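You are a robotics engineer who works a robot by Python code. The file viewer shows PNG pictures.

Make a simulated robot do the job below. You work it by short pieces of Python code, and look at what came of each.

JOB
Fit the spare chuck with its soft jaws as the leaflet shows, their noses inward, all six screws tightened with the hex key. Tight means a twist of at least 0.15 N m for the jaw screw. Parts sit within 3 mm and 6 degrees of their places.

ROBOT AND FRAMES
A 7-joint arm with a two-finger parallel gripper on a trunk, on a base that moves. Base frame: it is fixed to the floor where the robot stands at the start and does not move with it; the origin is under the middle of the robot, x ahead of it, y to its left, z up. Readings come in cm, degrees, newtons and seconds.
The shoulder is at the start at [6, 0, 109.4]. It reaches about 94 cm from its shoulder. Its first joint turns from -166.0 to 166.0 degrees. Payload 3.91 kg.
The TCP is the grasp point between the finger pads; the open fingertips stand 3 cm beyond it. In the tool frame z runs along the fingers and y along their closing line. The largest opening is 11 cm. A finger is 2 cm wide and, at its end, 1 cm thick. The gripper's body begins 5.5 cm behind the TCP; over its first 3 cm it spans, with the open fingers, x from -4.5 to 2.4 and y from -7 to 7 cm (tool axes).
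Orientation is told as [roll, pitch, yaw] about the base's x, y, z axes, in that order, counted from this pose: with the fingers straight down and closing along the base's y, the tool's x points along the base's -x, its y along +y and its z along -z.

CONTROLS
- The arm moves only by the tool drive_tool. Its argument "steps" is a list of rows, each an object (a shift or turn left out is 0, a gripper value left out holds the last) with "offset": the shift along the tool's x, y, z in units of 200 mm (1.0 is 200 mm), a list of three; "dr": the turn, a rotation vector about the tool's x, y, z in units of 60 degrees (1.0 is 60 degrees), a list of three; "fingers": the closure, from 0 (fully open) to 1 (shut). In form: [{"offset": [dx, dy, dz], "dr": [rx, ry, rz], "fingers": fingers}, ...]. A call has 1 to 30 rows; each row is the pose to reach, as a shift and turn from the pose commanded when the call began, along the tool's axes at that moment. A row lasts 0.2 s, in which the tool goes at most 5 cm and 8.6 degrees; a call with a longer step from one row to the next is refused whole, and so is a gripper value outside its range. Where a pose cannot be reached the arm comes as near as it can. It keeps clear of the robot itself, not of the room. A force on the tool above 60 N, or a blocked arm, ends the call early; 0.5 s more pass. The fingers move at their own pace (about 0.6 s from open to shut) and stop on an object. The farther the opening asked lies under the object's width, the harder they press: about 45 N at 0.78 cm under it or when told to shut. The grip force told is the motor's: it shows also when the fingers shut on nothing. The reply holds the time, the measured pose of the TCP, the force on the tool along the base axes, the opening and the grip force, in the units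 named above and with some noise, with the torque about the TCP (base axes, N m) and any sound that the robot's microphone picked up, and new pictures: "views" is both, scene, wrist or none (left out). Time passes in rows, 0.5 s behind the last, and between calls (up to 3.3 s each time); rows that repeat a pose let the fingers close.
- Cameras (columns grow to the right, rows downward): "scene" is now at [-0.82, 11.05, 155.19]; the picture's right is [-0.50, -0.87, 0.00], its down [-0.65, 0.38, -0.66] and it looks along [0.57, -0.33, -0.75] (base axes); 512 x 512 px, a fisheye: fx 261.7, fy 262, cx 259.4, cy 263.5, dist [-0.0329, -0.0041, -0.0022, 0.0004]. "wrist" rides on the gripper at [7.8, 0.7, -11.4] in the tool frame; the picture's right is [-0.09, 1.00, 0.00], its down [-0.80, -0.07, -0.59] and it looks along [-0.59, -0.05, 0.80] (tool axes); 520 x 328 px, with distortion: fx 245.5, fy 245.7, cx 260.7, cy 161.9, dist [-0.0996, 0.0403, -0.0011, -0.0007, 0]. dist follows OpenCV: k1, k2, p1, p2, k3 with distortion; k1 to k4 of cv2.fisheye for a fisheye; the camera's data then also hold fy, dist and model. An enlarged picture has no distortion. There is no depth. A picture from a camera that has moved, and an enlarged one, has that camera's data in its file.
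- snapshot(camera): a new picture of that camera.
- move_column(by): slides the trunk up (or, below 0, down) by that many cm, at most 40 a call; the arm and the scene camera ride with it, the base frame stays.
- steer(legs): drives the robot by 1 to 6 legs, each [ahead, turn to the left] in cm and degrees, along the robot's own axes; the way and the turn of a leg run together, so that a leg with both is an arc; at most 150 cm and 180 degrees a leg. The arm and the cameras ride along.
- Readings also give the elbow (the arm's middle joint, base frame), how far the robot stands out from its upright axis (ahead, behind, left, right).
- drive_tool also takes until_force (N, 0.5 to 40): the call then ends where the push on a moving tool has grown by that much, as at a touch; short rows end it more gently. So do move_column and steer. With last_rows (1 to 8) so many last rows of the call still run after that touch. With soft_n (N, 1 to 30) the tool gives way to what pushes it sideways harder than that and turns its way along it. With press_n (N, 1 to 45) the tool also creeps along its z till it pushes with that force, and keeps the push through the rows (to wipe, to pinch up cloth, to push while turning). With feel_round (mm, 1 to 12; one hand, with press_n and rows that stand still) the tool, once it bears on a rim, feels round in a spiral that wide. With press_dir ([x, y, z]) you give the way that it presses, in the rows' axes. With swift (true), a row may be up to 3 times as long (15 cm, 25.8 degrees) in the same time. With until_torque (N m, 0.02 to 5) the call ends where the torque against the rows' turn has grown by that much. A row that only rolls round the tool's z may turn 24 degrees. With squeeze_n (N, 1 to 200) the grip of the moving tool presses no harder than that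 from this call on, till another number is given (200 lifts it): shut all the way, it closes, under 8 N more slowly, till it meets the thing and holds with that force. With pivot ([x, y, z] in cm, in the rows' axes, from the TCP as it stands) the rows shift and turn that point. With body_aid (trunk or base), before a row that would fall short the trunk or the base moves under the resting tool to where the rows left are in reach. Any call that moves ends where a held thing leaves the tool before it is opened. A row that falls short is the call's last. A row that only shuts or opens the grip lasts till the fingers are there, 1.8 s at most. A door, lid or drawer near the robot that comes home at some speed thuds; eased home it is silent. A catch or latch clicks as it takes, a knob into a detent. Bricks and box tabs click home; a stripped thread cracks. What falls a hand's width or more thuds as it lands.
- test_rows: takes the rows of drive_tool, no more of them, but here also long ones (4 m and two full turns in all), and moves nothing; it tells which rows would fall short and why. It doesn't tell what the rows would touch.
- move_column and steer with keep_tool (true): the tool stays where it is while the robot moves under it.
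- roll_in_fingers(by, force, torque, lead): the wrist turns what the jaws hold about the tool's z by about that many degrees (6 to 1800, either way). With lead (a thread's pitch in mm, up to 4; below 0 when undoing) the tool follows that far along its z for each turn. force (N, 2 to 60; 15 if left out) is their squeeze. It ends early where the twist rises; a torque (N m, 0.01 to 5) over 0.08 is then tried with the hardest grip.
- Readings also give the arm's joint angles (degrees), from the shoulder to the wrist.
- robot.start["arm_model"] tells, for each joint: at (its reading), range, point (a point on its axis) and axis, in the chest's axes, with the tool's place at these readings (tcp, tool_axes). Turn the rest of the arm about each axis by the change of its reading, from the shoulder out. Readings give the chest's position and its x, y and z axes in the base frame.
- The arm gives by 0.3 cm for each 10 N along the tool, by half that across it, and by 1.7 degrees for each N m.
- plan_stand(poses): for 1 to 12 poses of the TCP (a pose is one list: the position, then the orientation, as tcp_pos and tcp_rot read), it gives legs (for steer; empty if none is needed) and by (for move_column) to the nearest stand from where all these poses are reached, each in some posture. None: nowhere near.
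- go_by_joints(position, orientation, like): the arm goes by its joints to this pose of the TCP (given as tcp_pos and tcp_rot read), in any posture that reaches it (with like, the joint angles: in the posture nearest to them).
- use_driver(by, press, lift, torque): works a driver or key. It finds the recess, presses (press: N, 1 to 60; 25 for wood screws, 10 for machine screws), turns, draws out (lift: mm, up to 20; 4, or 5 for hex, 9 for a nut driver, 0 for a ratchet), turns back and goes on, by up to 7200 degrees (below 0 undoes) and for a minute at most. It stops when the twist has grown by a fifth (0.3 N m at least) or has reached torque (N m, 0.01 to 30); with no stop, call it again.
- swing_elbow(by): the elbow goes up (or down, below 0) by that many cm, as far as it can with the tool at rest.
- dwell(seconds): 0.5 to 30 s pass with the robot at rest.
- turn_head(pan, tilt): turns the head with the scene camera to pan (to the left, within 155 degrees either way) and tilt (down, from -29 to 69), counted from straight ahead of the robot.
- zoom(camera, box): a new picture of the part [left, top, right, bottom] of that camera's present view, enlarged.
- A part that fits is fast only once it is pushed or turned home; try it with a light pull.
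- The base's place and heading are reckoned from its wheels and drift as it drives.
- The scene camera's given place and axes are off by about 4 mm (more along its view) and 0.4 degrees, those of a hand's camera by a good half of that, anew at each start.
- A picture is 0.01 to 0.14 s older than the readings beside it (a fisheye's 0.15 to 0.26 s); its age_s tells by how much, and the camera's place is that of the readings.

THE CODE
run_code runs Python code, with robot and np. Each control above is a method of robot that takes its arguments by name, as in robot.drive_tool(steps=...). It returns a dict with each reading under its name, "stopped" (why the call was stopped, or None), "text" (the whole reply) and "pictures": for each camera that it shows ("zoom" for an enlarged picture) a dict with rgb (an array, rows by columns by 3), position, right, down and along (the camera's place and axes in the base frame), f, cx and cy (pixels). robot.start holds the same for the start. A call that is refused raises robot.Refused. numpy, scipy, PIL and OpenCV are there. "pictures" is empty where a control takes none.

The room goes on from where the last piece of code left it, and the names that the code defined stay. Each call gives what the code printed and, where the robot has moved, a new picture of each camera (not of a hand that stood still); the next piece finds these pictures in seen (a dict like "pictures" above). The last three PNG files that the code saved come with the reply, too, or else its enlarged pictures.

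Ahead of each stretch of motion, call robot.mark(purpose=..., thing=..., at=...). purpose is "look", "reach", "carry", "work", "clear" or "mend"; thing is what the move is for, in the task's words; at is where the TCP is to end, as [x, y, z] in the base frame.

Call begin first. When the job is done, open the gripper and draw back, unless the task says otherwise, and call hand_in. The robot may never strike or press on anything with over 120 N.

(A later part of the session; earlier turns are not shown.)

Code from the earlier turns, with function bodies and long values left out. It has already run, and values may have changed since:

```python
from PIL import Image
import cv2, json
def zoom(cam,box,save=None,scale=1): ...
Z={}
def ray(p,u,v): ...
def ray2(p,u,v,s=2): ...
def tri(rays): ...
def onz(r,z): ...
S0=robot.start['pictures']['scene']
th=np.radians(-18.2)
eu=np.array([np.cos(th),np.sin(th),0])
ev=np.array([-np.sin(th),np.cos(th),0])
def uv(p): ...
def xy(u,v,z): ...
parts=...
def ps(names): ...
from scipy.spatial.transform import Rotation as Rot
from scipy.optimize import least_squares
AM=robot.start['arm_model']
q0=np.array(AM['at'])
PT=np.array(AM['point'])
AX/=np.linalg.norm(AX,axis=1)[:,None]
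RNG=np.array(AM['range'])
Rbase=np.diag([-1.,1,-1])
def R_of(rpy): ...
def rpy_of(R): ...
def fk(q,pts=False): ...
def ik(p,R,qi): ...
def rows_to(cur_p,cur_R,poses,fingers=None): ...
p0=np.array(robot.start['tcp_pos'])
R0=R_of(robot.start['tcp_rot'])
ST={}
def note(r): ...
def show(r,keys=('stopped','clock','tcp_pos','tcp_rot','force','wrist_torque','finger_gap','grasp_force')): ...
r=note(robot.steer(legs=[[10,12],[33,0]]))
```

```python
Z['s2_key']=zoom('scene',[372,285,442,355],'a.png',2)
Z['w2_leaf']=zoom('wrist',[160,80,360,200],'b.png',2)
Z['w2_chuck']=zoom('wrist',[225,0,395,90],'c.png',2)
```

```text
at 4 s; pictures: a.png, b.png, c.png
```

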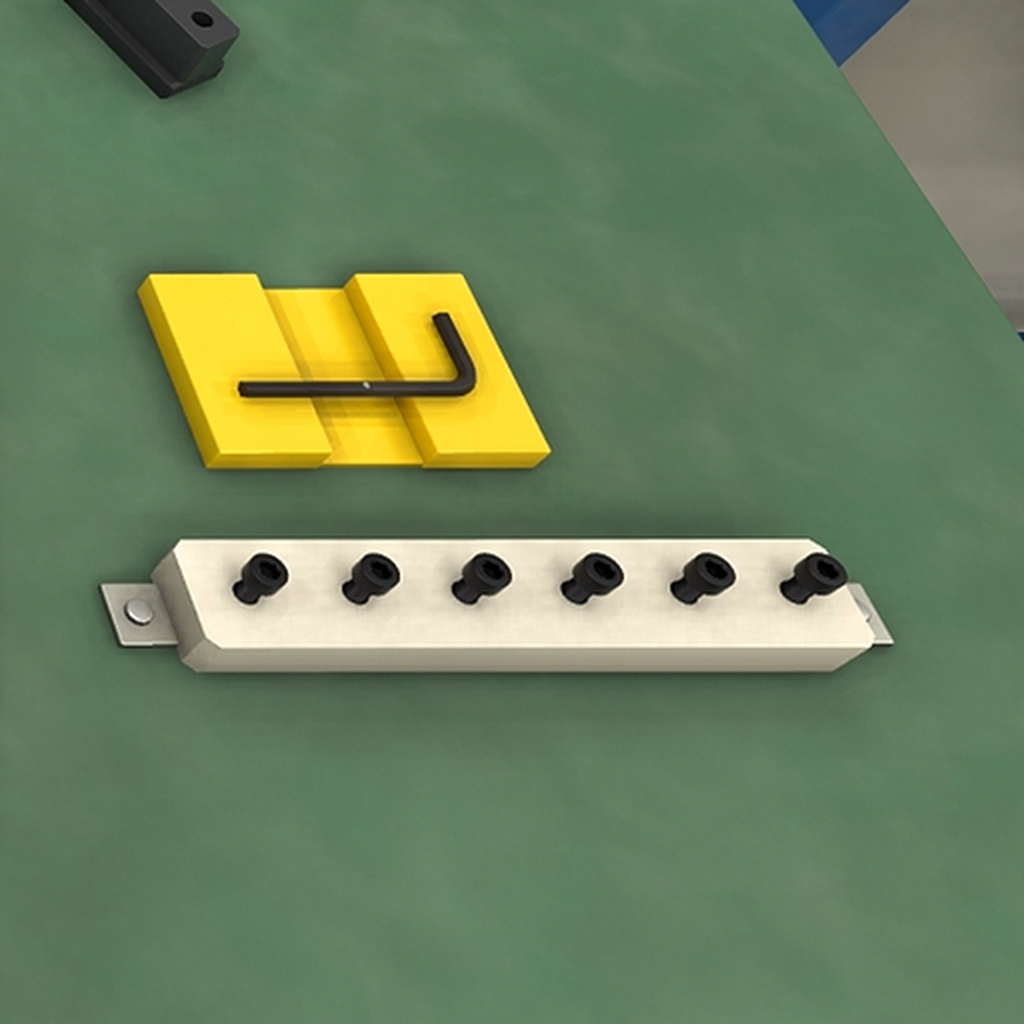

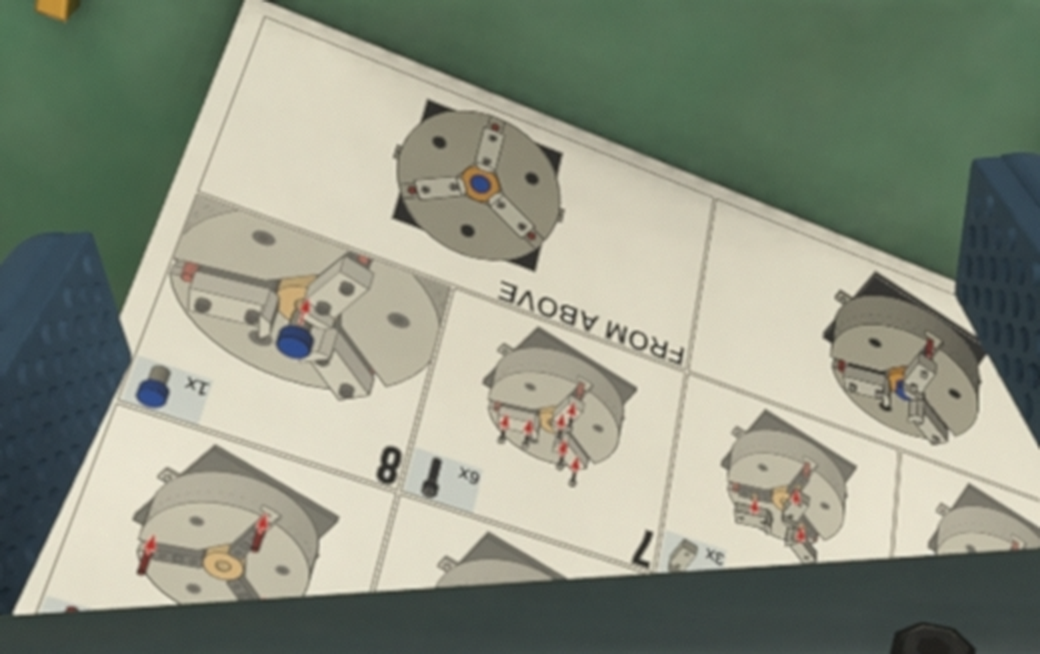

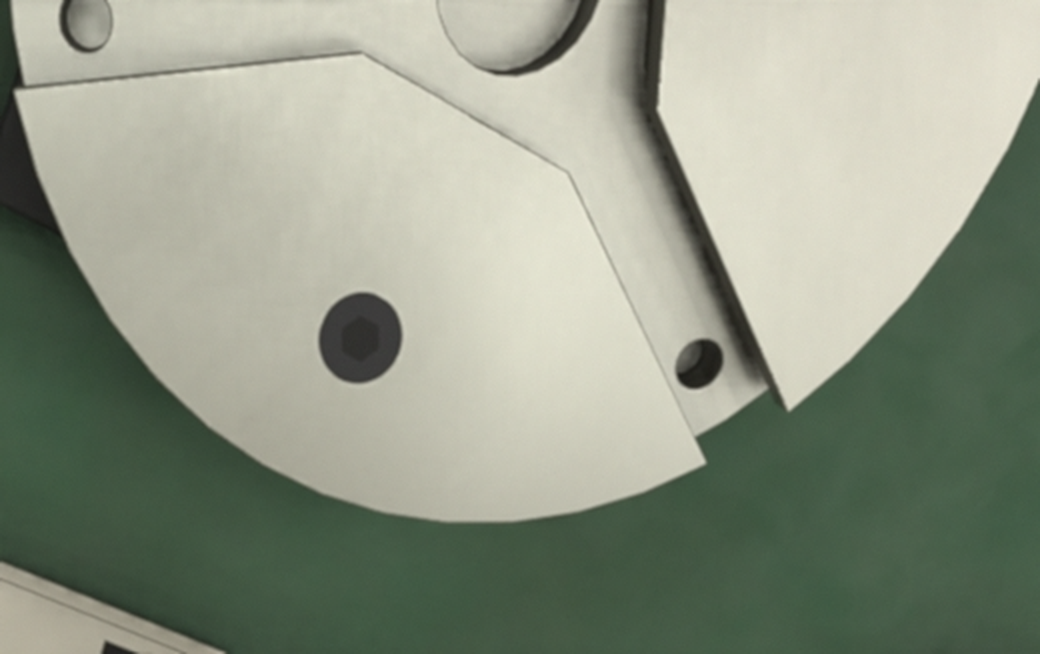

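```python
Z['s2_l']=zoom('scene',[145,240,230,325],'a.png',2)
Z['s2_leaf']=zoom('scene',[222,205,307,290],'b.png',2)
Z['w2_sl3']=zoom('wrist',[45,0,185,88],'c.png',2)
Z['w2_r']=zoom('wrist',[360,80,510,190])
Z['s2_sl3']=zoom('scene',[345,235,425,315])
Z['s2_jn']=zoom('scene',[125,330,255,400])
```

```text
at 4 s; pictures: a.png, b.png, c.png
```

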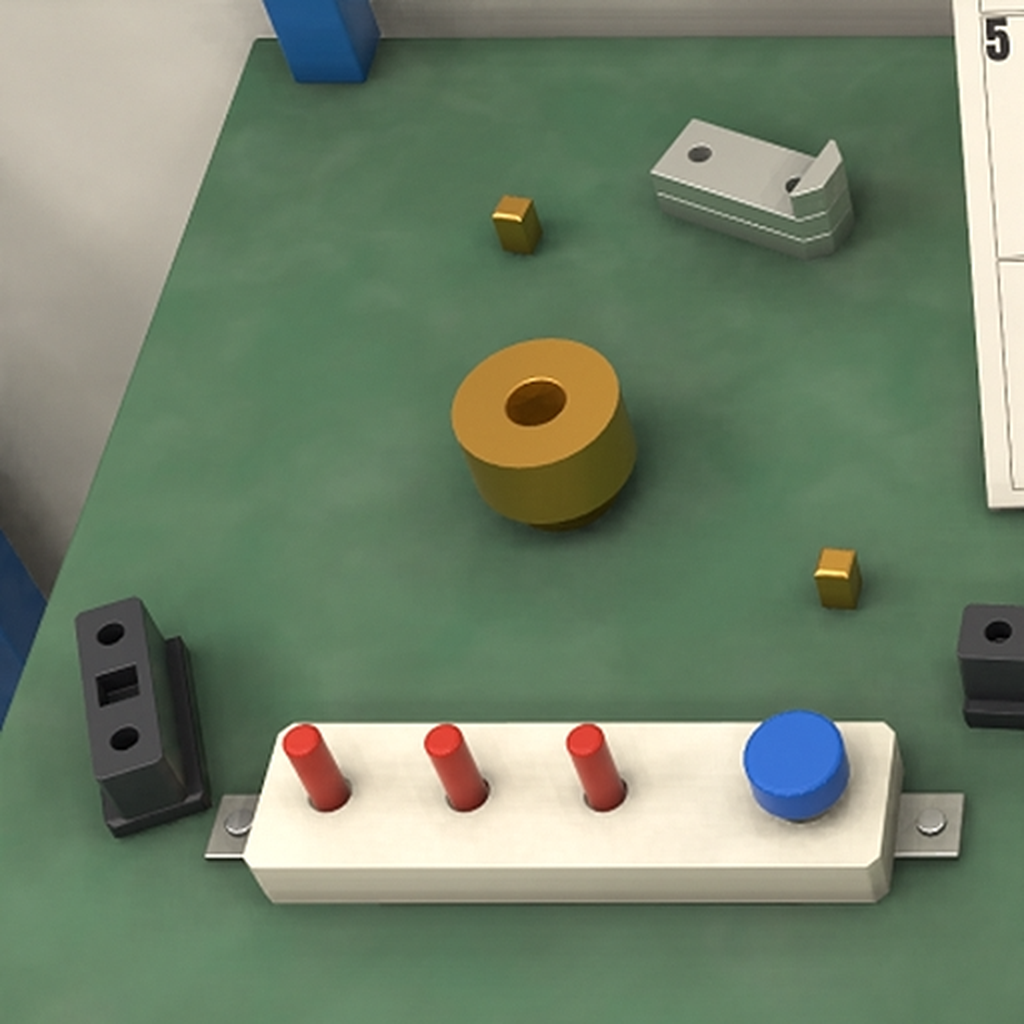

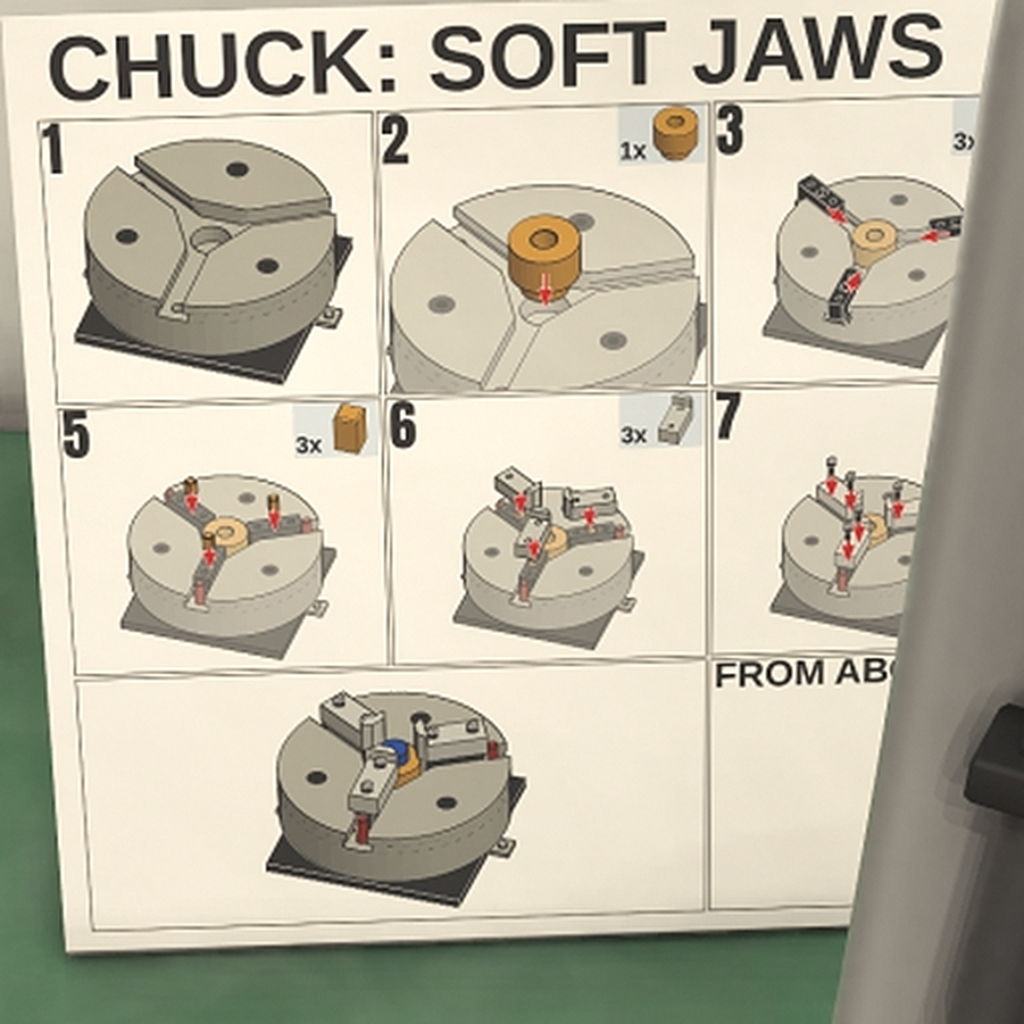

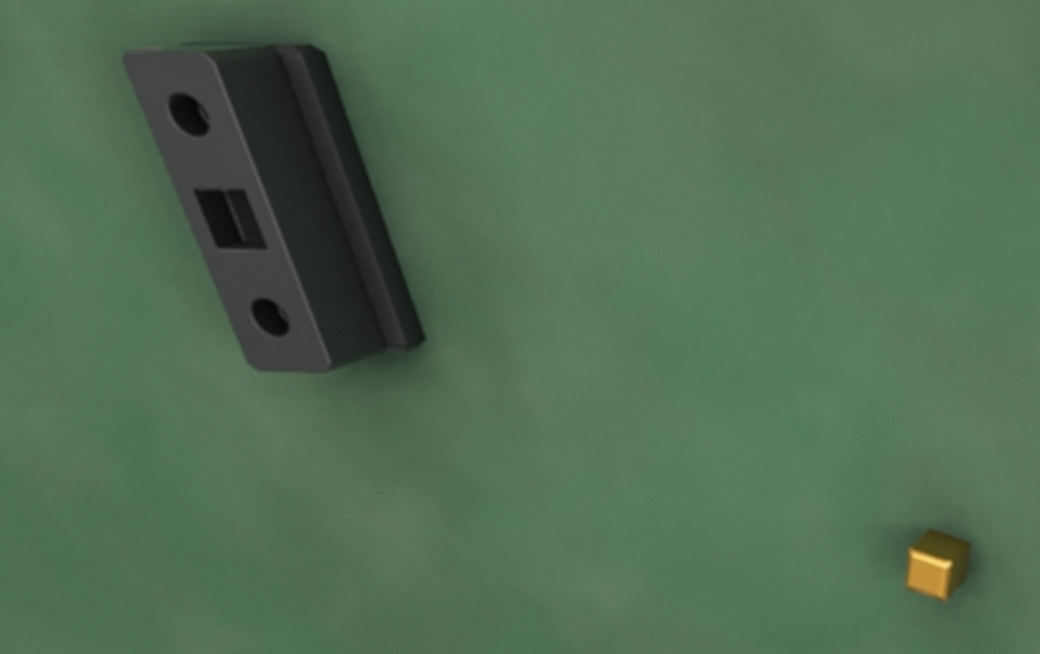

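```python
def sv(p,name,scale=2):
    im=Image.fromarray(p['rgb']); im.resize((int(im.width*scale),int(im.height*scale)),Image.LANCZOS).save(name)
sv(Z['w2_r'],'a.png');sv(Z['s2_sl3'],'b.png');sv(Z['s2_jn'],'c.png')
```

```text
at 4 s; pictures: a.png, b.png, c.png
```

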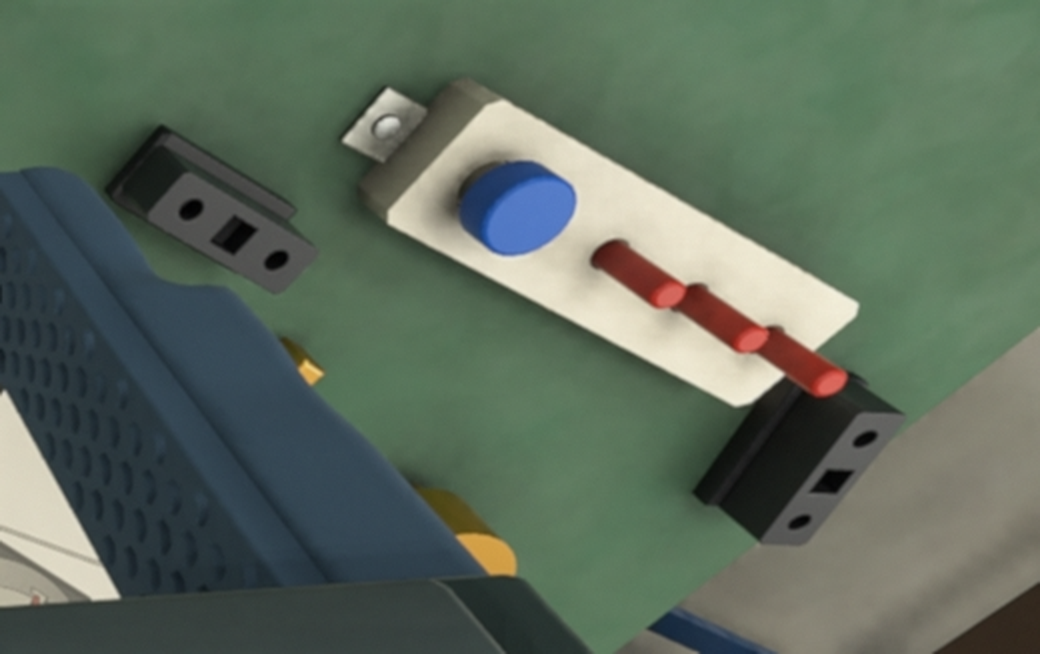

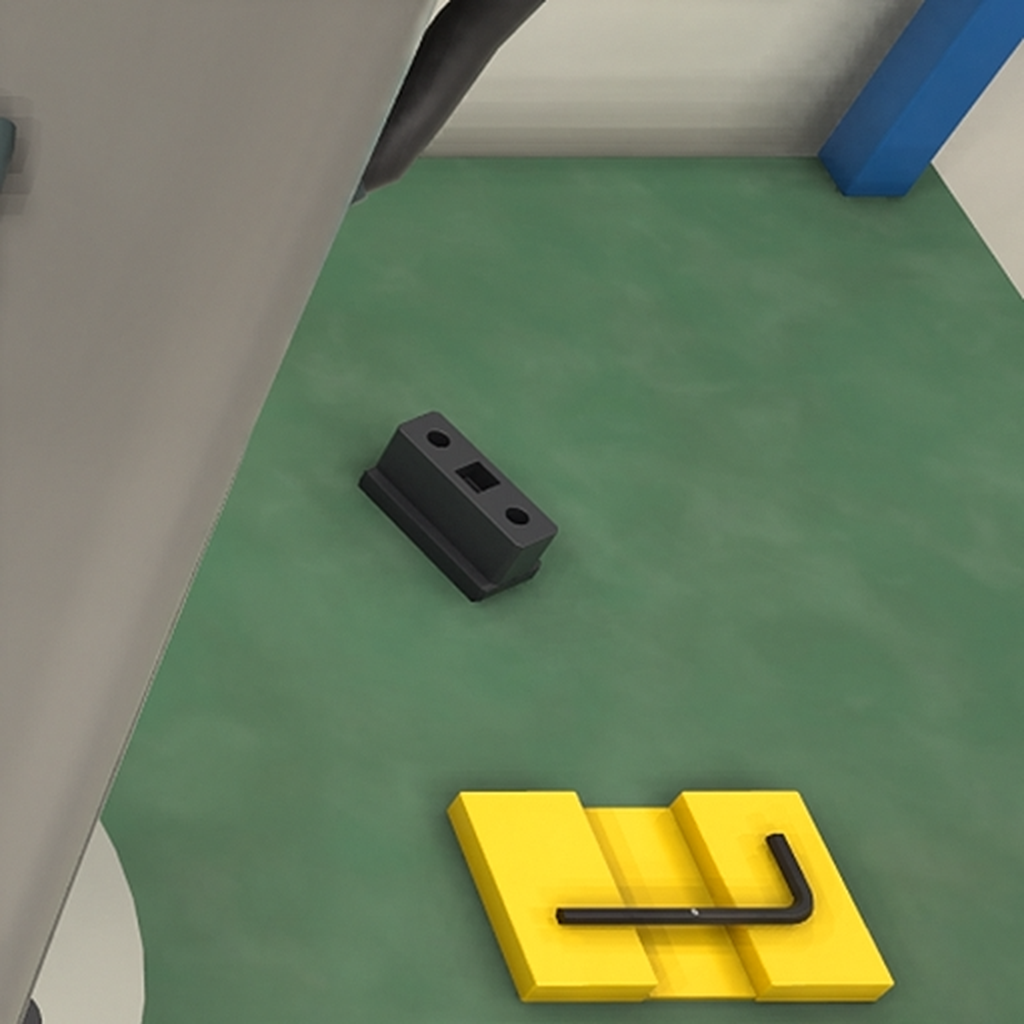

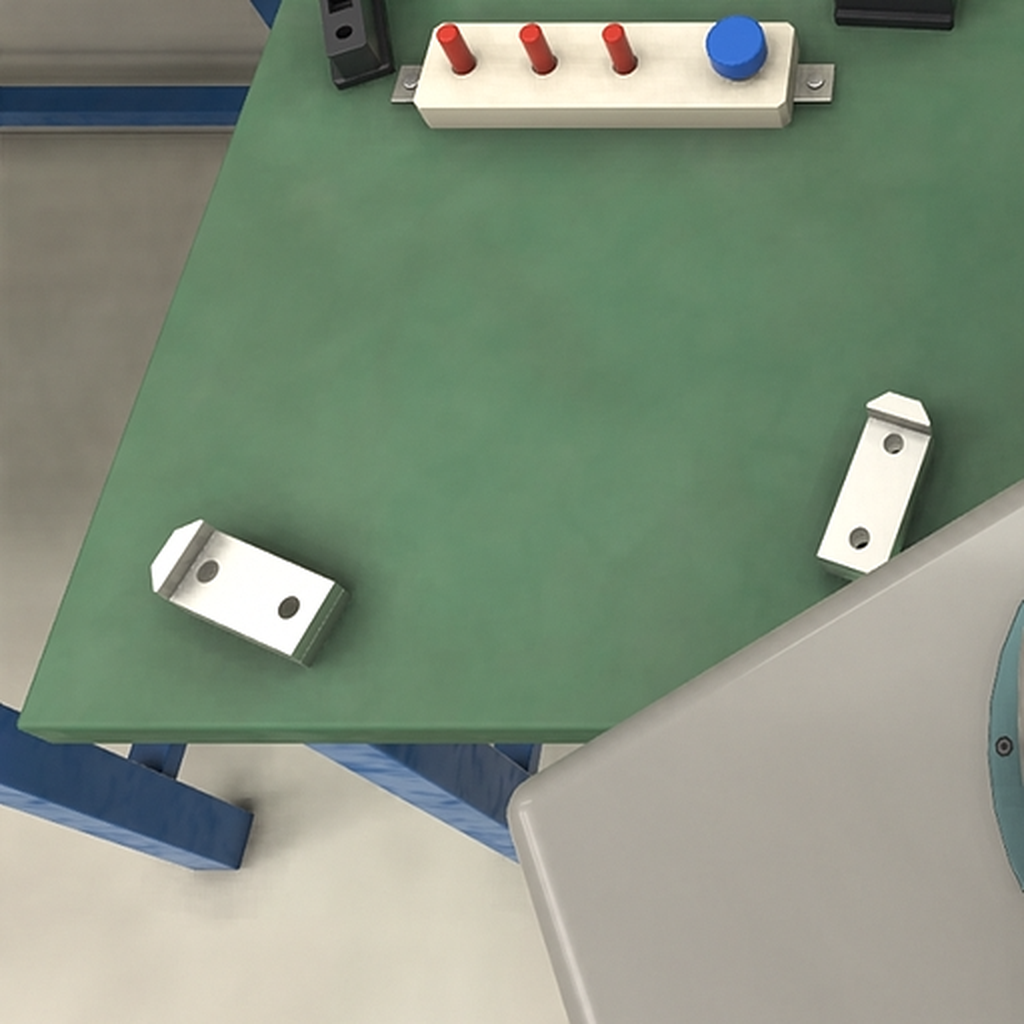

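```python
OBS={
's_chuck':dict(bF=(461,221),bL=(264,503),bR=(725,439),FoL=(166,286),FiL=(392,335),FiR=(563,314),FoR=(757,208),Lo=(131,329),Li=(359,381),key3=(864,70)),
'w2_chuck':dict(bF=(360,338),FoR=(15,90),FiR=(361,52),FiL=(569,173),FoL=(706,464),Lo=(788,411),Li=(657,109)),
's_r':dict(s3f=(560,247),s3n=(633,302),key3=(145,329),sc1=(642,772),riv=(538,864),yNL=(632,707),yFL=(573,558)),
'w_rack':dict(sc1=(733,407),sc2=(602,382),sc3=(469,358),sc4=(333,332),sc5=(196,305),riv=(836,353),yNL=(646,483)),
's2_key':dict(sc1=(268,570),sc2=(379,570),sc3=(491,570),sc4=(603,570),sc5=(714,570),riv=(138,611),yNL=(219,453),yFL=(151,274)),
's2_sl3':dict(s3f=(437,438),s3n=(517,515)),
'w2_sl3':dict(s3n=(189,114),s3f=(270,316),key3=(929,576)),
's_l1':dict(s1f=(141,631),s1n=(155,690),s2l=(831,540),s2r=(929,530),p1=(288,655),p2=(397,640),p3=(507,624),plug=(674,618),riv2=(797,674),bush=(469,441),key1=(464,350),key2=(719,526),jfo=(609,298)),
's2_l':dict(s1f=(110,634),s1n=(124,738),s2l=(997,631),p1=(301,740),p2=(443,740),p3=(585,740),plug=(795,754),riv2=(931,821),bush=(535,401),key1=(513,207),key2=(837,562),jfo=(699,153)),
'w2_r':dict(s1f=(799,521),s1n=(865,438),s2l=(276,260),s2r=(191,209),p1=(828,381),p2=(751,340),p3=(668,294),plug=(525,213),riv2=(387,127)),
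's_l2':dict(j1i=(173,611),j1o=(267,625),j2i=(928,393),j2o=(891,471)),
's2_jn':dict(j1i=(207,571),j1o=(288,607),j2i=(893,443),j2o=(859,538)),
'w_right':dict(j2o=(904,146),j2i=(823,198),s1n=(969,504),s1f=(940,537)),
}
del OBS['s_chuck']['bL'],OBS['s_chuck']['bR']
def camM(p):
    M=np.array([p['right'],p['down'],p['along']],float).T
    U,_,V=np.linalg.svd(M);return np.array(p['position'],float),U@V
def corrected(p,cal,st=None):
    o,M=camM(p)
    o=o+M@cal[:3];M=M@Rot.from_rotvec(np.radians(cal[3:6])).as_matrix()
    if st is not None:
        Rz=Rot.from_euler('z',st[2],degrees=True).as_matrix();o=Rz@o+np.array([st[0],st[1],0]);M=Rz@M
    q=dict(p);q.update(position=o,right=M[:,0],down=M[:,1],along=M[:,2]);return q
def proj(p,X):
    X=np.atleast_2d(X)-p['position']
    z=X@p['along']
    return np.stack([X@p['right']/z*p['f']+p['cx'],X@p['down']/z*p['f']+p['cy']],-1)
names=sorted({n for o in OBS.values() for n in o})
X0={n:tri([ray2(Z[k],*o[n]) for k,o in OBS.items() if n in o])[0] for n in names}
def unpack(x): return x[:6],x[6:12],x[12:15],dict(zip(names,x[15:].reshape(-1,3)))
def cam_of(k,cs,cw,st): return corrected(Z[k],cs if k[0]=='s' else cw,None if k[1]=='2' else st)
def res(x):
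    cs,cw,st,X=unpack(x);r=[]
    for k,o in OBS.items():
        c=cam_of(k,cs,cw,st)
        for n,q in o.items(): r+=list((proj(c,X[n])[0]-((np.array(q)+.5)/2-.5))/0.8)
    return np.r_[r,cs/[.3,.3,.5,.3,.3,.3],cw/[.2,.2,.3,.2,.2,.2],st/[1,1,1]]
s=least_squares(res,np.r_[np.zeros(15),np.concatenate([X0[n] for n in names])],loss='soft_l1')
CS,CW,st0,XP=unpack(s.x)
cov=np.linalg.inv(s.jac.T@s.jac)
print('rms',np.sqrt(np.mean(s.fun**2)),CS,CW,st0,np.sqrt(np.diag(cov))[:18])
for n in names: print(n,XP[n])
print(np.linalg.norm(XP['s3f']-XP['s3n']),np.linalg.norm(XP['s1f']-XP['s1n']),np.linalg.norm(XP['j1i']-XP['j1o']),np.linalg.norm(XP['FoL']-XP['Lo']),np.linalg.norm(XP['FiL']-XP['Li']),np.linalg.norm(XP['sc1']-XP['sc5']))
```

```text
rms 0.3816129535858923 [ 0.05 -0.01  0.04 -0.15 -0.01  0.16] [ 0.02  0.   -0.    0.14 -0.1  -0.1 ] [ 0.11 -0.38 -0.02] [0.24 0.22 0.39 0.13 0.14 0.16 0.19 0.18 0.27 0.15 0.17 0.18 0.35 0.21 0.05 0.23 0.22 0.43]
FiL [ 74.81 -11.12  89.41]
FiR [ 72.96 -16.64  89.31]
FoL [81.18 -5.53 89.28]
FoR [ 74.64 -24.83  89.36]
Li [73.27 -9.32 89.35]
Lo [79.59 -3.74 89.31]
bF [ 79.1  -15.61  89.42]
bush [106.21  25.25  84.89]
j1i [71.26 47.73 82.01]
j1o [68.55 44.33 81.94]
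j2i [66.7  16.87 82.1 ]
j2o [63.1  19.44 82.13]
jfo [119.17  17.63  82.08]
key1 [119.09  25.01  81.61]
key2 [98.38 16.59 81.66]
key3 [ 88.77 -36.66  81.97]
p1 [94.33 34.18 85.31]
p2 [92.88 29.94 85.37]
p3 [91.43 25.66 85.38]
plug [89.35 19.44 84.44]
riv [ 58.22 -34.62  80.41]
riv2 [88.12 15.82 80.24]
s1f [102.18  40.37  83.21]
s1n [97.78 40.12 83.23]
s2l [92.7  12.13 83.19]
s2r [91.02  8.02 83.23]
s3f [ 83.51 -52.24  83.38]
s3n [ 79.13 -52.68  83.36]
sc1 [ 57.18 -37.71  83.99]
sc2 [ 55.9  -41.5   83.96]
sc3 [ 54.58 -45.23  84.06]
sc4 [ 53.27 -48.97  84.11]
sc5 [ 51.95 -52.65  84.16]
yFL [ 69.84 -43.81  81.26]
yNL [ 62.38 -41.22  81.16]
4.395471063256889 4.409560869730196 4.350876517509016 2.389886061067723 2.3712239348132975 15.824589630837055
at 4 s; pictures: none, as the robot has not moved
```

```python
for i in range(5):
    r=robot.snapshot(camera='wrist');p=r['pictures']['wrist']
    print(r.keys() if i==0 else '',r['text'],p['position'],np.round(p['along'].astype(float),4).tolist(),r.get('clock'))
r=robot.zoom(camera='wrist',box=[90,90,200,210]);print(r['text'],r['pictures']['zoom']['position'])
sv(r['pictures']['zoom'],'a.png');Z['fL']=r['pictures']['zoom']
Z['fR']=zoom('wrist',[330,90,440,200],'b.png',2)
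```

```text
dict_keys(['stopped', 'text', 'taken', 'pictures']) taken [ 72.12 -20.16 130.64] [0.5895, 0.0659, -0.8052] None
 taken [ 72.12 -20.16 130.64] [0.5895, 0.0659, -0.8052] None
 taken [ 72.12 -20.16 130.64] [0.5895, 0.0659, -0.8052] None
 taken [ 72.12 -20.16 130.64] [0.5895, 0.0659, -0.8052] None
 taken [ 72.12 -20.16 130.64] [0.5895, 0.0659, -0.8052] None
2.61 times; it has an f, cx and cy of its own [ 72.12 -20.16 130.64]
at 4 s; pictures: a.png, b.png
```

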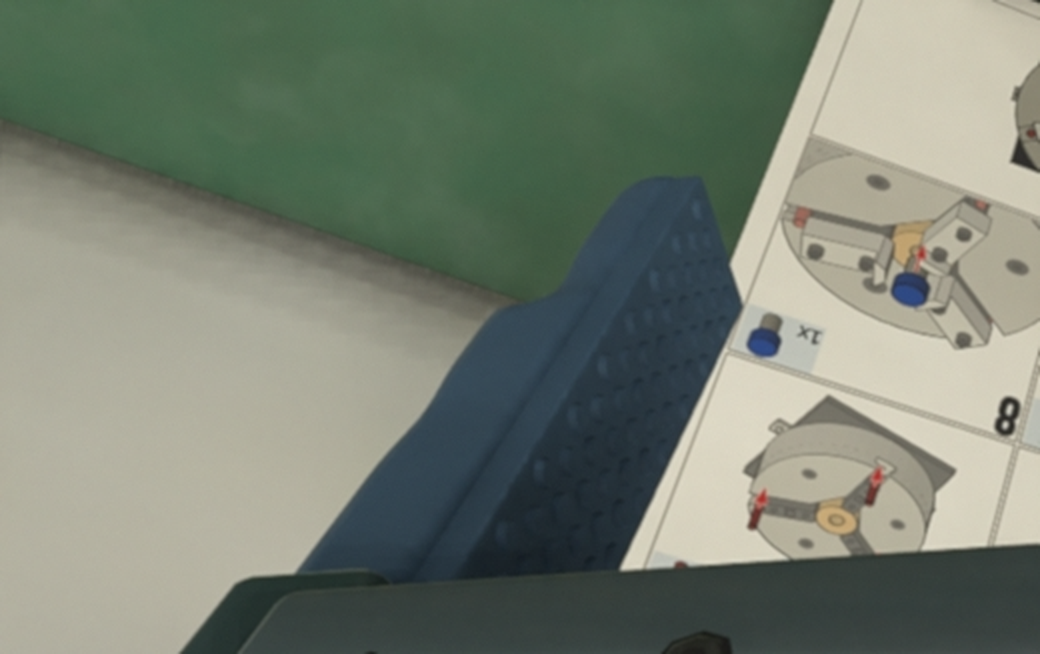

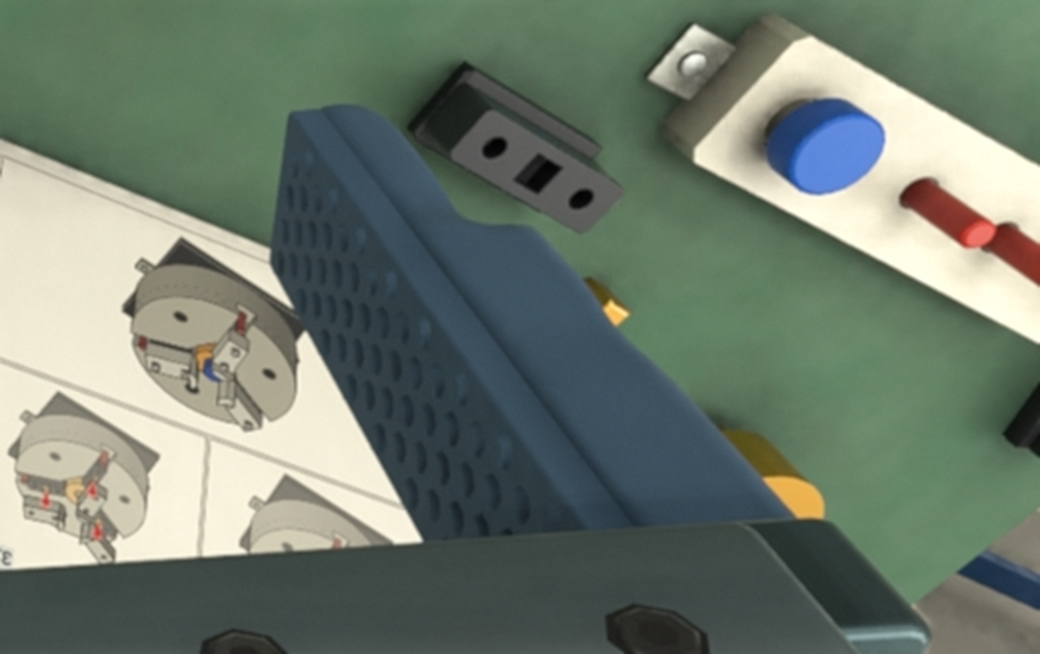

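```python
MOUNT=[]
def add_mount(r,p):
    R=R_of(r['tcp_rot']);o,M=camM(p)
    MOUNT.append((R.T@(o-np.array(r['tcp_pos'])),Rot.from_matrix(R.T@M)))
add_mount(robot.start,robot.start['pictures']['wrist']);add_mount(ST,Z['fL'])
def mount():
    return np.mean([m[0] for m in MOUNT],0),Rot.concatenate([m[1] for m in MOUNT]).mean().as_matrix()
print([m[0] for m in MOUNT]);print(np.round(mount()[1],4).tolist())
def in_tool(p,cal=None):
    o,M=mount();q=dict(p);q.update(position=o,right=M[:,0],down=M[:,1],along=M[:,2])
    return corrected(q,CW if cal is None else cal)
def ony(r,y):
    o,d=r;return o+d*(y-o[1])/d[1]
for cal in (np.zeros(6),CW):
    a=in_tool(Z['fL'],cal);b=in_tool(Z['fR'],cal)
    print([ony(ray2(a,*q),-5.49) for q in [(701,177),(742,305),(620,571),(466,578)]],[ony(ray2(b,*q),5.49) for q in [(290,113),(271,262),(422,541),(585,527)]])

from scipy.ndimage import map_coordinates,gaussian_filter
from PIL import ImageDraw
def circ(c,r,a0=0,a1=360,n=48):
    a=np.radians(np.linspace(a0,a1,n));return np.array(c)+r*np.stack([np.cos(a),np.sin(a),0*a],-1)
def seg(a,b,n=12,m=0.08):
    t=np.linspace(m,1-m,n)[:,None];return np.array(a)*(1-t)+np.array(b)*t
def overlay(p,curves,name,scale=2,col=(255,0,255),pts=None,crop=None):
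    im=Image.fromarray(p['rgb']);im=im.resize((im.width*scale,im.height*scale),Image.LANCZOS);d=ImageDraw.Draw(im)
    for c in curves:
        q=(proj(p,c)+.5)*scale-.5
        for u,v in q: d.ellipse([u-1,v-1,u+1,v+1],fill=col)
    if crop: im=im.crop(crop)
    im.save(name)
def find_edges(p,curves,w,thr=3.0,sig=0.9):
    key=('_g',sig)
    if key not in p: p[key]=gaussian_filter(p['rgb'].astype(float),(sig,sig,0))
    G=p[key];H,W=G.shape[:2];out=[]
    s=np.arange(-w,w+.01,.25)
    for c in curves:
        q=proj(p,c);t=np.gradient(q,axis=0);t/=np.linalg.norm(t,axis=1)[:,None]+1e-9;n=np.stack([-t[:,1],t[:,0]],-1)
        for i in range(len(q)):
            P=q[i]+s[:,None]*n[i]
            if P.min()<2 or P[:,0].max()>W-3 or P[:,1].max()>H-3: out.append((q[i],n[i],0));continue
            g=0
            for ch in range(3):
                f=lambda Q:map_coordinates(G[...,ch],[Q[:,1],Q[:,0]],order=1)
                g=g+(sum(f(P+.5*n[i]+k*t[i])-f(P-.5*n[i]+k*t[i]) for k in(-1.5,0,1.5))/3)**2
            g=np.sqrt(g/3);j=int(np.argmax(g*(1-0.3*(s/w)**2)))
            ok=g[j]>thr and 0<j<len(s)-1
            lo,hi=max(j-5,0),min(j+6,len(s));ww=np.clip(g[lo:hi]-0.75*g[j],0,None)
            out.append((q[i]+n[i]*(ww@s[lo:hi]/(ww.sum()+1e-9)),n[i],1.0 if ok else 0))
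    return [np.array(x) for x in zip(*out)]
def fit(fn,x0,ws=(8,4,2.5),prior=None,thr=3.0,verbose=True):
    "fn(x)-> list of (camera, curves)"
    x=np.array(x0,float);x0=x.copy()
    for w in ws:
        E=[find_edges(p,c,w,thr) for p,c in fn(x)]
        def r(x):
            o=[((proj(p,np.concatenate(c))-e[0])*e[1]).sum(1)*e[2] for (p,c),e in zip(fn(x),E)]
            if prior is not None:o.append((x-x0)/np.array(prior)*0.7)
            return np.concatenate(o)
        s=least_squares(r,x,loss='cauchy',f_scale=max(w/4,0.6));x=s.x
    n=int(sum(e[2].sum() for e in E));tot=sum(len(e[2]) for e in E)
    sd=np.sqrt(np.diag(np.linalg.pinv(s.jac.T@s.jac)))*0.7
    if verbose: print('fit',np.round(x,3).tolist(),'sd',np.round(sd,3).tolist(),'n',n,tot,'med',round(float(np.median(np.abs(s.fun[s.fun!=0]))),2))
    return x
def sub(p):
    for s_ in (0.9,):
        if ('_g',s_) not in p: p[('_g',s_)]=gaussian_filter(p['rgb'].astype(float),(s_,s_,0))
    return p
A=cam_of('s_l1',CS,CW,st0);B=cam_of('s2_l',CS,CW,st0);sub(A);sub(B)
def facing(p,c,half=80):
    d=p['position']-c;a=np.degrees(np.arctan2(d[1],d[0]));return a-half,a+half
def bushm(x):
    c=np.array([x[0],x[1],0]);o=[]
    for p in (A,B):
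        o.append((p,[circ(c+[0,0,x[2]],x[3]),circ(c+[0,0,x[2]],x[4]),circ(c+[0,0,x[5]],x[3],*facing(p,c)),circ(c+[0,0,80],x[6],*facing(p,c,35),n=12)]))
    return o
xb=fit(bushm,[106.2,25.25,84.8,2.4,.85,81.5,1.7],ws=(10,6,3,2))
overlay(*bushm(xb)[0],'a.png',crop=(300,300,700,620));overlay(*bushm(xb)[1],'b.png',crop=(350,280,750,600))
```

```text
[array([  7.66,   0.73, -11.47]), array([  7.84,   0.73, -11.46])]
[[-0.0878, -0.8021, -0.5907], [0.9961, -0.0714, -0.0511], [-0.0012, -0.5929, 0.8053]]
[array([ 0.87, -5.49,  3.17]), array([-1.04, -5.49,  3.16]), array([-1.08, -5.49, -1.89]), array([ 0.78, -5.49, -3.87])] [array([1.29, 5.49, 2.28]), array([-0.49,  5.49,  2.25]), array([-0.59,  5.49, -2.41]), array([ 1.29,  5.49, -4.42])]
[array([ 0.91, -5.49,  3.15]), array([-1.  , -5.49,  3.14]), array([-1.07, -5.49, -1.88]), array([ 0.79, -5.49, -3.86])] [array([1.31, 5.49, 2.33]), array([-0.47,  5.49,  2.3 ]), array([-0.56,  5.49, -2.39]), array([ 1.32,  5.49, -4.41])]
fit [106.195, 25.277, 84.841, 2.885, 1.021, 81.582, 1.649] sd [0.03, 0.007, 0.028, 0.009, 0.01, 0.029, 0.042] n 303 312 med 0.24
at 4 s; pictures: a.png, b.png
```

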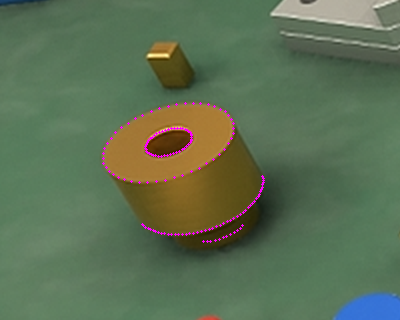

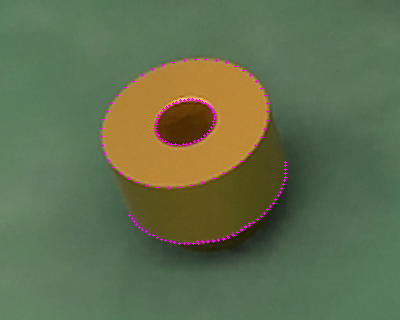

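```python
def Rz(a): return Rot.from_euler('z',a,degrees=True).as_matrix()
def place(curves,c,a,R=None):
    R=Rz(a) if R is None else R
    return [k@R.T+np.array(c) for k in curves]
def visible_ch(p,c,yaw,pts,D):
    "points under the face: does the ray to the camera leave through an opening?"
    o=Rz(-yaw)@(p['position']-c);t=(0-pts[:,2])/(o[2]-pts[:,2]);ok=np.ones(len(pts),bool)
    for f in (1,0.75,0.5):
        q=pts+(o-pts)*(t*f)[:,None]
        r=np.hypot(q[:,0],q[:,1]);op=r>D['R']+.05
        inhex=np.ones(len(q),bool)
        for k in range(3):
            l=q@Rz(60+120*k);op|=(l[:,0]>0)&(np.abs(l[:,1])<D['w']-.08)
            inhex&=(q@Rz(120*k))[:,0]<D['f']-.08
        ok&=op|inhex
    return ok
def chuck_curves(D):
    top=[];low=[];w,f,R=D['w'],D['f'],D['R']
    xi=(f-w*np.sin(np.radians(60)))/0.5;xo=np.sqrt(R*R-w*w)
    for k in range(3):
        a=60+120*k
        top+=place([seg((xi,w,0),(xo,w,0),16),seg((xi,-w,0),(xo,-w,0),16)],(0,0,0),a)
        A_=Rz(60)@np.array([xi,-w,0]);B_=A_*[1,-1,1]
        top+=place([seg(A_,B_,12),circ((D['rb'],0,0),D['rh'],n=20),circ((0,0,0),R,-50,50,24)],(0,0,0),120*k)
        low+=place([circ((D['rp'],0,-D['d']),D['rph'],n=20),circ((0,0,-D['d']),R,-4.5,4.5,6)],(0,0,0),a)
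    low.append(circ((0,0,-D['d']),D['rc'],n=48))
    return top,low
def runs(c,ok):
    out=[];i=0
    while i<len(c):
        if ok[i]:
            j=i
            while j<len(c) and ok[j]: j+=1
            if j-i>=3: out.append((i,j))
            i=j
        else:i+=1
    return out
DCH=dict(w=1.19,f=3.9,R=12.5,rb=8.85,rh=.9,rp=11.2,rph=.55,d=1.8,rc=2.05)
A=sub(cam_of('s_chuck',CS,CW,st0));B=sub(cam_of('w2_chuck',CS,CW,st0))
for n,q in dict(pinR=(86,21),pinL=(699,363),c=(515,5)).items(): print(n,onz(ray2(B,*q),87.5))
print(onz(ray2(A,525,664),87.5),[onz(ray2(A,*q),XP['bF'][2]) for q in [(461,221),(264,503),(725,439)]])
c0=np.mean([onz(ray2(A,*q),89.33) for q in [(461,221),(264,503),(725,439)]],0);print(c0)
for n in ('FiL','FiR','FoL','FoR','bF'): print(n,Rz(18.6)@(XP[n]-c0))
```

```text
pinR [ 73.13 -23.35  87.5 ]
pinL [78.99 -5.92 87.5 ]
c [ 71.63 -12.91  87.5 ]
[60.58 -9.26 87.5 ] [array([ 79.12, -15.58,  89.42]), array([69.34, -4.48, 89.42]), array([ 64.63, -18.43,  89.42])]
[ 71.13 -12.86  89.33]
FiL [2.93 2.82 0.08]
FiR [ 2.94 -2.99 -0.02]
FoL [ 7.19 10.16 -0.05]
FoR [  7.14 -10.23   0.03]
bF [ 8.43 -0.06  0.09]
at 4 s; pictures: none, as the robot has not moved
```

```python
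DCH=dict(w=1.19,f=2.94,R=12.45,rb=8.5,rh=.9,rp=10.9,rph=.55,d=1.8,rc=2.05)
def chuck_model(cams,pose0,D0,keys,usetop=True,uselow=True,mask=None):
    top,low=chuck_curves(D0);sel=[]
    for p in cams:
        s_=[]
        for i,k in enumerate(top+low):
            ok=np.ones(len(k),bool)
            if i>=len(top): ok&=visible_ch(p,np.array(pose0[:3]),pose0[3],k,D0)&uselow
            else: ok&=usetop
            W_=place([k],pose0[:3],pose0[3])[0];q=proj(p,W_);H,W=p['rgb'].shape[:2]
            ok&=(q[:,0]>4)&(q[:,1]>4)&(q[:,0]<W-4)&(q[:,1]<H-4)
            if mask is not None: ok&=mask(p,W_)
            s_+=[(i,a,b) for a,b in runs(k,ok)]
        sel.append(s_)
    def fn(x):
        D=dict(D0);D.update(zip(keys,x[4:]));t,l=chuck_curves(D);al=place(t+l,x[:3],x[3])
        return [(p,[al[i][a:b] for i,a,b in s_]) for p,s_ in zip(cams,sel) if s_]
    return fn
keys=list(DCH);x0=[71.13,-12.86,89.33,-18.6]
fn=chuck_model([A,B],x0,DCH,keys)
x=fit(fn,x0+[DCH[k] for k in keys],ws=(8,5,3,2))
DCH=dict(zip(keys,x[4:]));CH=x[:4].copy();print(DCH)
overlay(*fn(x)[0],'a.png');overlay(*fn(x)[1],'b.png')
# slot profile at the near mouth
def onplane(r,n,c):
    o,d=r;return o+d*((c-o)@n)/(d@n)
e=Rz(CH[3])@np.array([1.,0,0])
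for q in [(485,662),(565,652),(486,686),(473,686),(477,708),(583,693),(580,672),(566,674)]:
    print(q,Rz(-CH[3])@(onplane(ray2(A,*q),e,CH[:3]-e*12.38)-CH[:3]))
```

```text
fit [71.065, -12.841, 89.323, -18.815, 1.18, 3.031, 12.505, 8.522, 1.092, 10.698, 0.64, 2.255, 2.026] sd [0.006, 0.004, 0.01, 0.031, 0.006, 0.009, 0.008, 0.01, 0.008, 0.013, 0.009, 0.015, 0.01] n 503 507 med 0.34
{'w': np.float64(1.180023942468123), 'f': np.float64(3.0310430301044384), 'R': np.float64(12.505391362829895), 'rb': np.float64(8.522256058914566), 'rh': np.float64(1.092318461414748), 'rp': np.float64(10.698070153240623), 'rph': np.float64(0.640423375952997), 'd': np.float64(2.2551445699370554), 'rc': np.float64(2.0258588703996323)}
(485, 662) [-12.38   1.16  -0.12]
(565, 652) [-12.38  -1.26  -0.19]
(486, 686) [-12.38   1.26  -1.17]
(473, 686) [-12.38   1.64  -1.09]
(477, 708) [-12.38   1.65  -2.09]
(583, 693) [-12.38  -1.62  -2.11]
(580, 672) [-12.38  -1.62  -1.16]
(566, 674) [-12.38  -1.19  -1.16]
at 4 s; pictures: a.png, b.png
```

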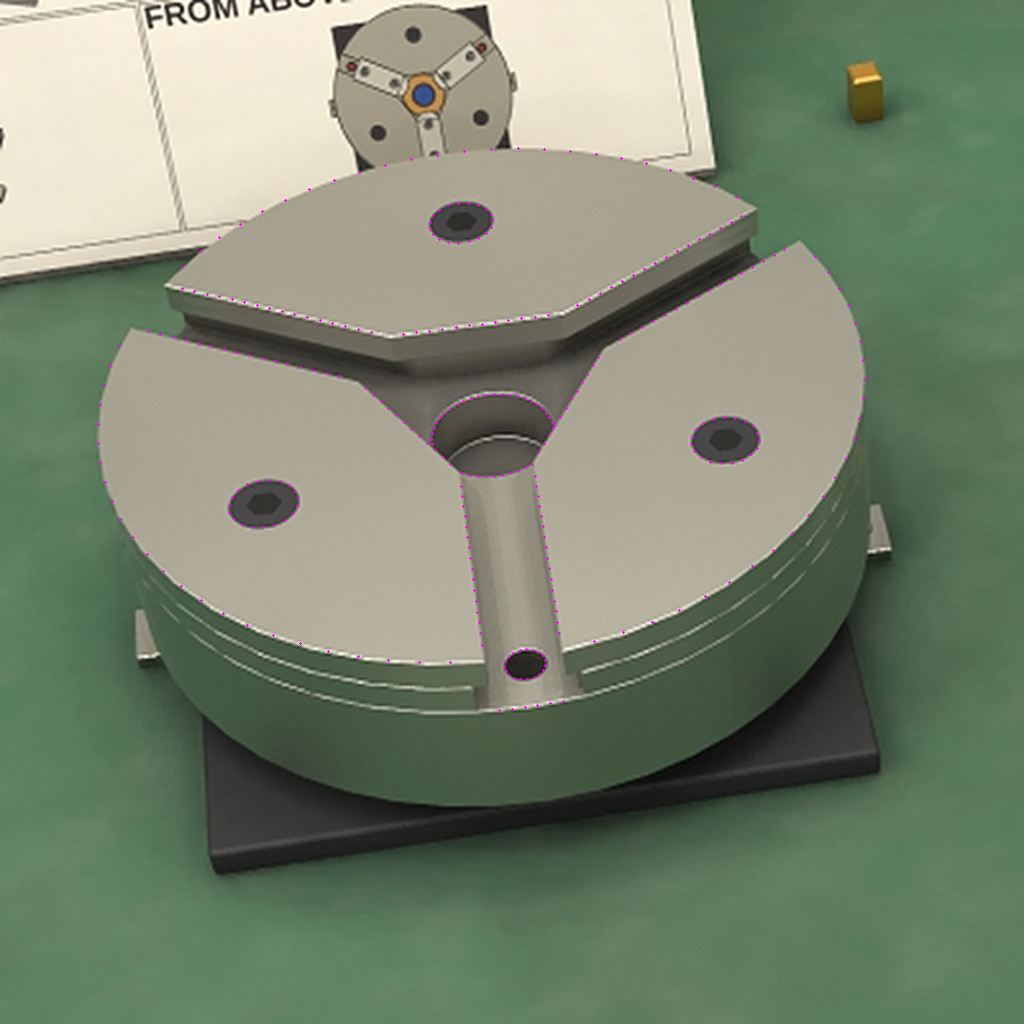

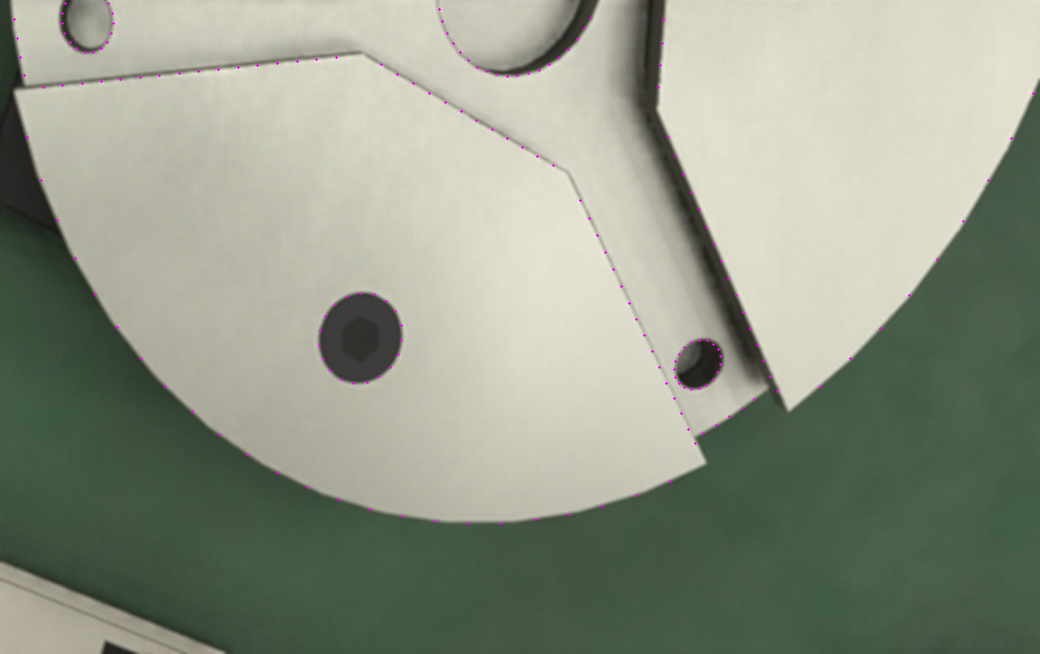

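```python
from scipy.spatial.transform import Slerp
from scipy.ndimage import gaussian_filter1d
OM=np.array([7.78,0.72,-11.43]);MM=mount()[1]
def mount(): return OM,MM
def pose_of(p):
    o,M=camM(p);R=M@MM.T;return o-R@OM,R
def cur():
    return pose_of(robot.snapshot(camera='wrist')['pictures']['wrist'])
def gapf(g): return float(np.clip(1-g/11.0,0,1))
def plan(p0,R0,wps,v=4.4,w=7.8,acc=1.3,blend=2.5,vend=None):
    "wps: list of (pos,R); smooth path, rows of 0.2 s"
    P=[np.array(p0,float)]+[np.array(a,float) for a,b in wps];Rs=[R0]+[b for a,b in wps]
    L=[max(np.linalg.norm(P[i+1]-P[i]),np.degrees(Rot.from_matrix(Rs[i].T@Rs[i+1]).magnitude())*v/w,1e-3) for i in range(len(P)-1)]
    S=np.r_[0,np.cumsum(L)];n=max(int(S[-1]/0.05),20);s=np.linspace(0,S[-1],n)
    pos=np.stack([np.interp(s,S,[p[k] for p in P]) for k in range(3)],-1)
    q=Slerp(S,Rot.from_matrix(Rs))(s).as_quat()
    for i in range(1,n):
        if q[i]@q[i-1]<0:q[i]*=-1
    Y=np.c_[pos,q]
    if len(P)>2 and blend>0:
        Yp=np.r_[2*Y[0]-Y[:0:-1],Y,2*Y[-1]-Y[-2::-1]]
        Y=gaussian_filter1d(Yp,min(blend/2,S[-1]/8)/(s[1]-s[0]),axis=0,mode='nearest')[n-1:2*n-1]
    rr=Rot.from_quat(Y[:,3:])
    ds=np.maximum(np.linalg.norm(np.diff(Y[:,:3],axis=0),axis=1),np.degrees((rr[:-1].inv()*rr[1:]).magnitude())*v/w)+1e-9
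    s2=np.r_[0,np.cumsum(ds)];sm=(s2[1:]+s2[:-1])/2
    vel=np.minimum(v,np.sqrt(2*acc*np.minimum(sm,(s2[-1]-sm)*0.7)+0.02))
    t=np.r_[0,np.cumsum(ds/vel)];N=max(int(np.ceil(t[-1])),1);tt=np.linspace(0,t[-1],N+1)[1:]
    Yr=np.stack([np.interp(tt,t,Y[:,k]) for k in range(7)],-1)
    frac=np.interp(tt,t,s)
    out=[(y[:3],Rot.from_quat(y[3:]).as_matrix()) for y in Yr];out[-1]=(P[-1],Rs[-1])
    return out,np.interp(frac,S,np.arange(len(S)))
LOG=[]
def drive(rows,quiet=False,**k):
    r=note(robot.drive_tool(steps=rows,**k));LOG.append(r)
    if not quiet:
        extra=[l for l in r['text'].split('\n') if l.split(':')[0] not in('clock','tcp_pos','tcp_rot','force','wrist_torque','finger_gap','grasp_force','joint angles','elbow','trunk travel left (down, up)','robot x, y, heading','stands out','chest position','chest axes','head pan, tilt')]
        print('t',r['clock'],'p',r['tcp_pos'],r['tcp_rot'],'F',r['force'],'T',r['wrist_torque'],'gap',r['finger_gap'],r['grasp_force'],'q',r['joint angles'],extra)
    return r
def go(wps,gap=None,gap_from=0.0,hold=0,test=True,kw={},**k):
    p0,R0=cur();poses,u=plan(p0,R0,wps,**k)
    f=None
    if gap is not None: f=[gapf(gap) if ui>=gap_from else None for ui in u]
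    poses+=[poses[-1]]*hold
    if f: f+=[f[-1]]*hold
    while poses:
        n=len(poses) if len(poses)<=30 else min(30,(len(poses)+1)//2)
        rows=rows_to(p0,R0,poses[:n],f[:n] if f else None)
        if test:
            t=robot.test_rows(steps=rows)['text']
            if 'every row is in reach' not in t: print('NOT MOVED:',t);return None
        r=drive(rows,**kw)
        if r['stopped']: print('STOPPED',r['stopped']);return r
        p0,R0=poses[n-1];poses=poses[n:];f=f[n:] if f else None
    return r
def down(yaw): return R_of([0,0,yaw])
def wz(X,half=45,save=None,scale=2,cal=None):
    "wrist zoom round the world point(s) X"
    w=robot.snapshot(camera='wrist')['pictures']['wrist'];c=corrected(w,CW)
    X=np.atleast_2d(X)-c['position'];xy_=np.stack([X@c['right'],X@c['down'],X@c['along']],-1)
    K=np.array([[w['f'],0,w['cx']],[0,w['fy'],w['cy']],[0,0,1]])
    q=cv2.projectPoints(xy_,np.zeros(3),np.zeros(3),K,np.array(w['dist']))[0][:,0];m=q.mean(0)
    hw,hh=half,half*328/520
    m=np.clip(m,[hw,hh],[520-hw,328-hh])
    p=zoom('wrist',[m[0]-hw,m[1]-hh,m[0]+hw,m[1]+hh],save,scale);return sub(p)
print(cur()[0],rpy_of(cur()[1]))
print('leaf top',tri([ray(corrected(dict(position=S0['position'],right=S0['right'],down=S0['down'],along=S0['along'],f=1078.4,cx=591.0,cy=609.1),CS,st0),26,143),ray2(corrected(Z['s2_leaf'],CS),2,15)]))
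robot.mark(purpose='reach',thing='brass bush',at=[106.2,25.3,86.9])
r=go([((101,17,103),down(14)),((106.2,25.28,92),down(16))],gap=8.2,blend=6)
p,R=cur();print(p,rpy_of(R))
Z['bush1']=wz([106.2,25.28,84],90,'a.png')
```

```text
[ 79.89 -19.34 119.21] [-0.08 -0.01 11.44]
leaf top (array([114.2 ,   6.6 , 106.48]), [0.041529823420028825, 0.04152982342003133])
t 8.6 p [106.1, 25.42, 92.1] [0.1, 0.2, 15.9] F [0.3, 0.8, -0.5] T [0.04, -0.05, 0.0] gap 8.21 0.0 q [-4.6, 54.0, 0.2, 81.0, 0.0, 45.2, 0.3] ["joints allow a turn about the tool's z of: [210.0, -210.0]"]
[106.33  25.36  92.07] [ 0.08 -0.   15.84]
at 9 s; pictures: scene, wrist, a.png
```

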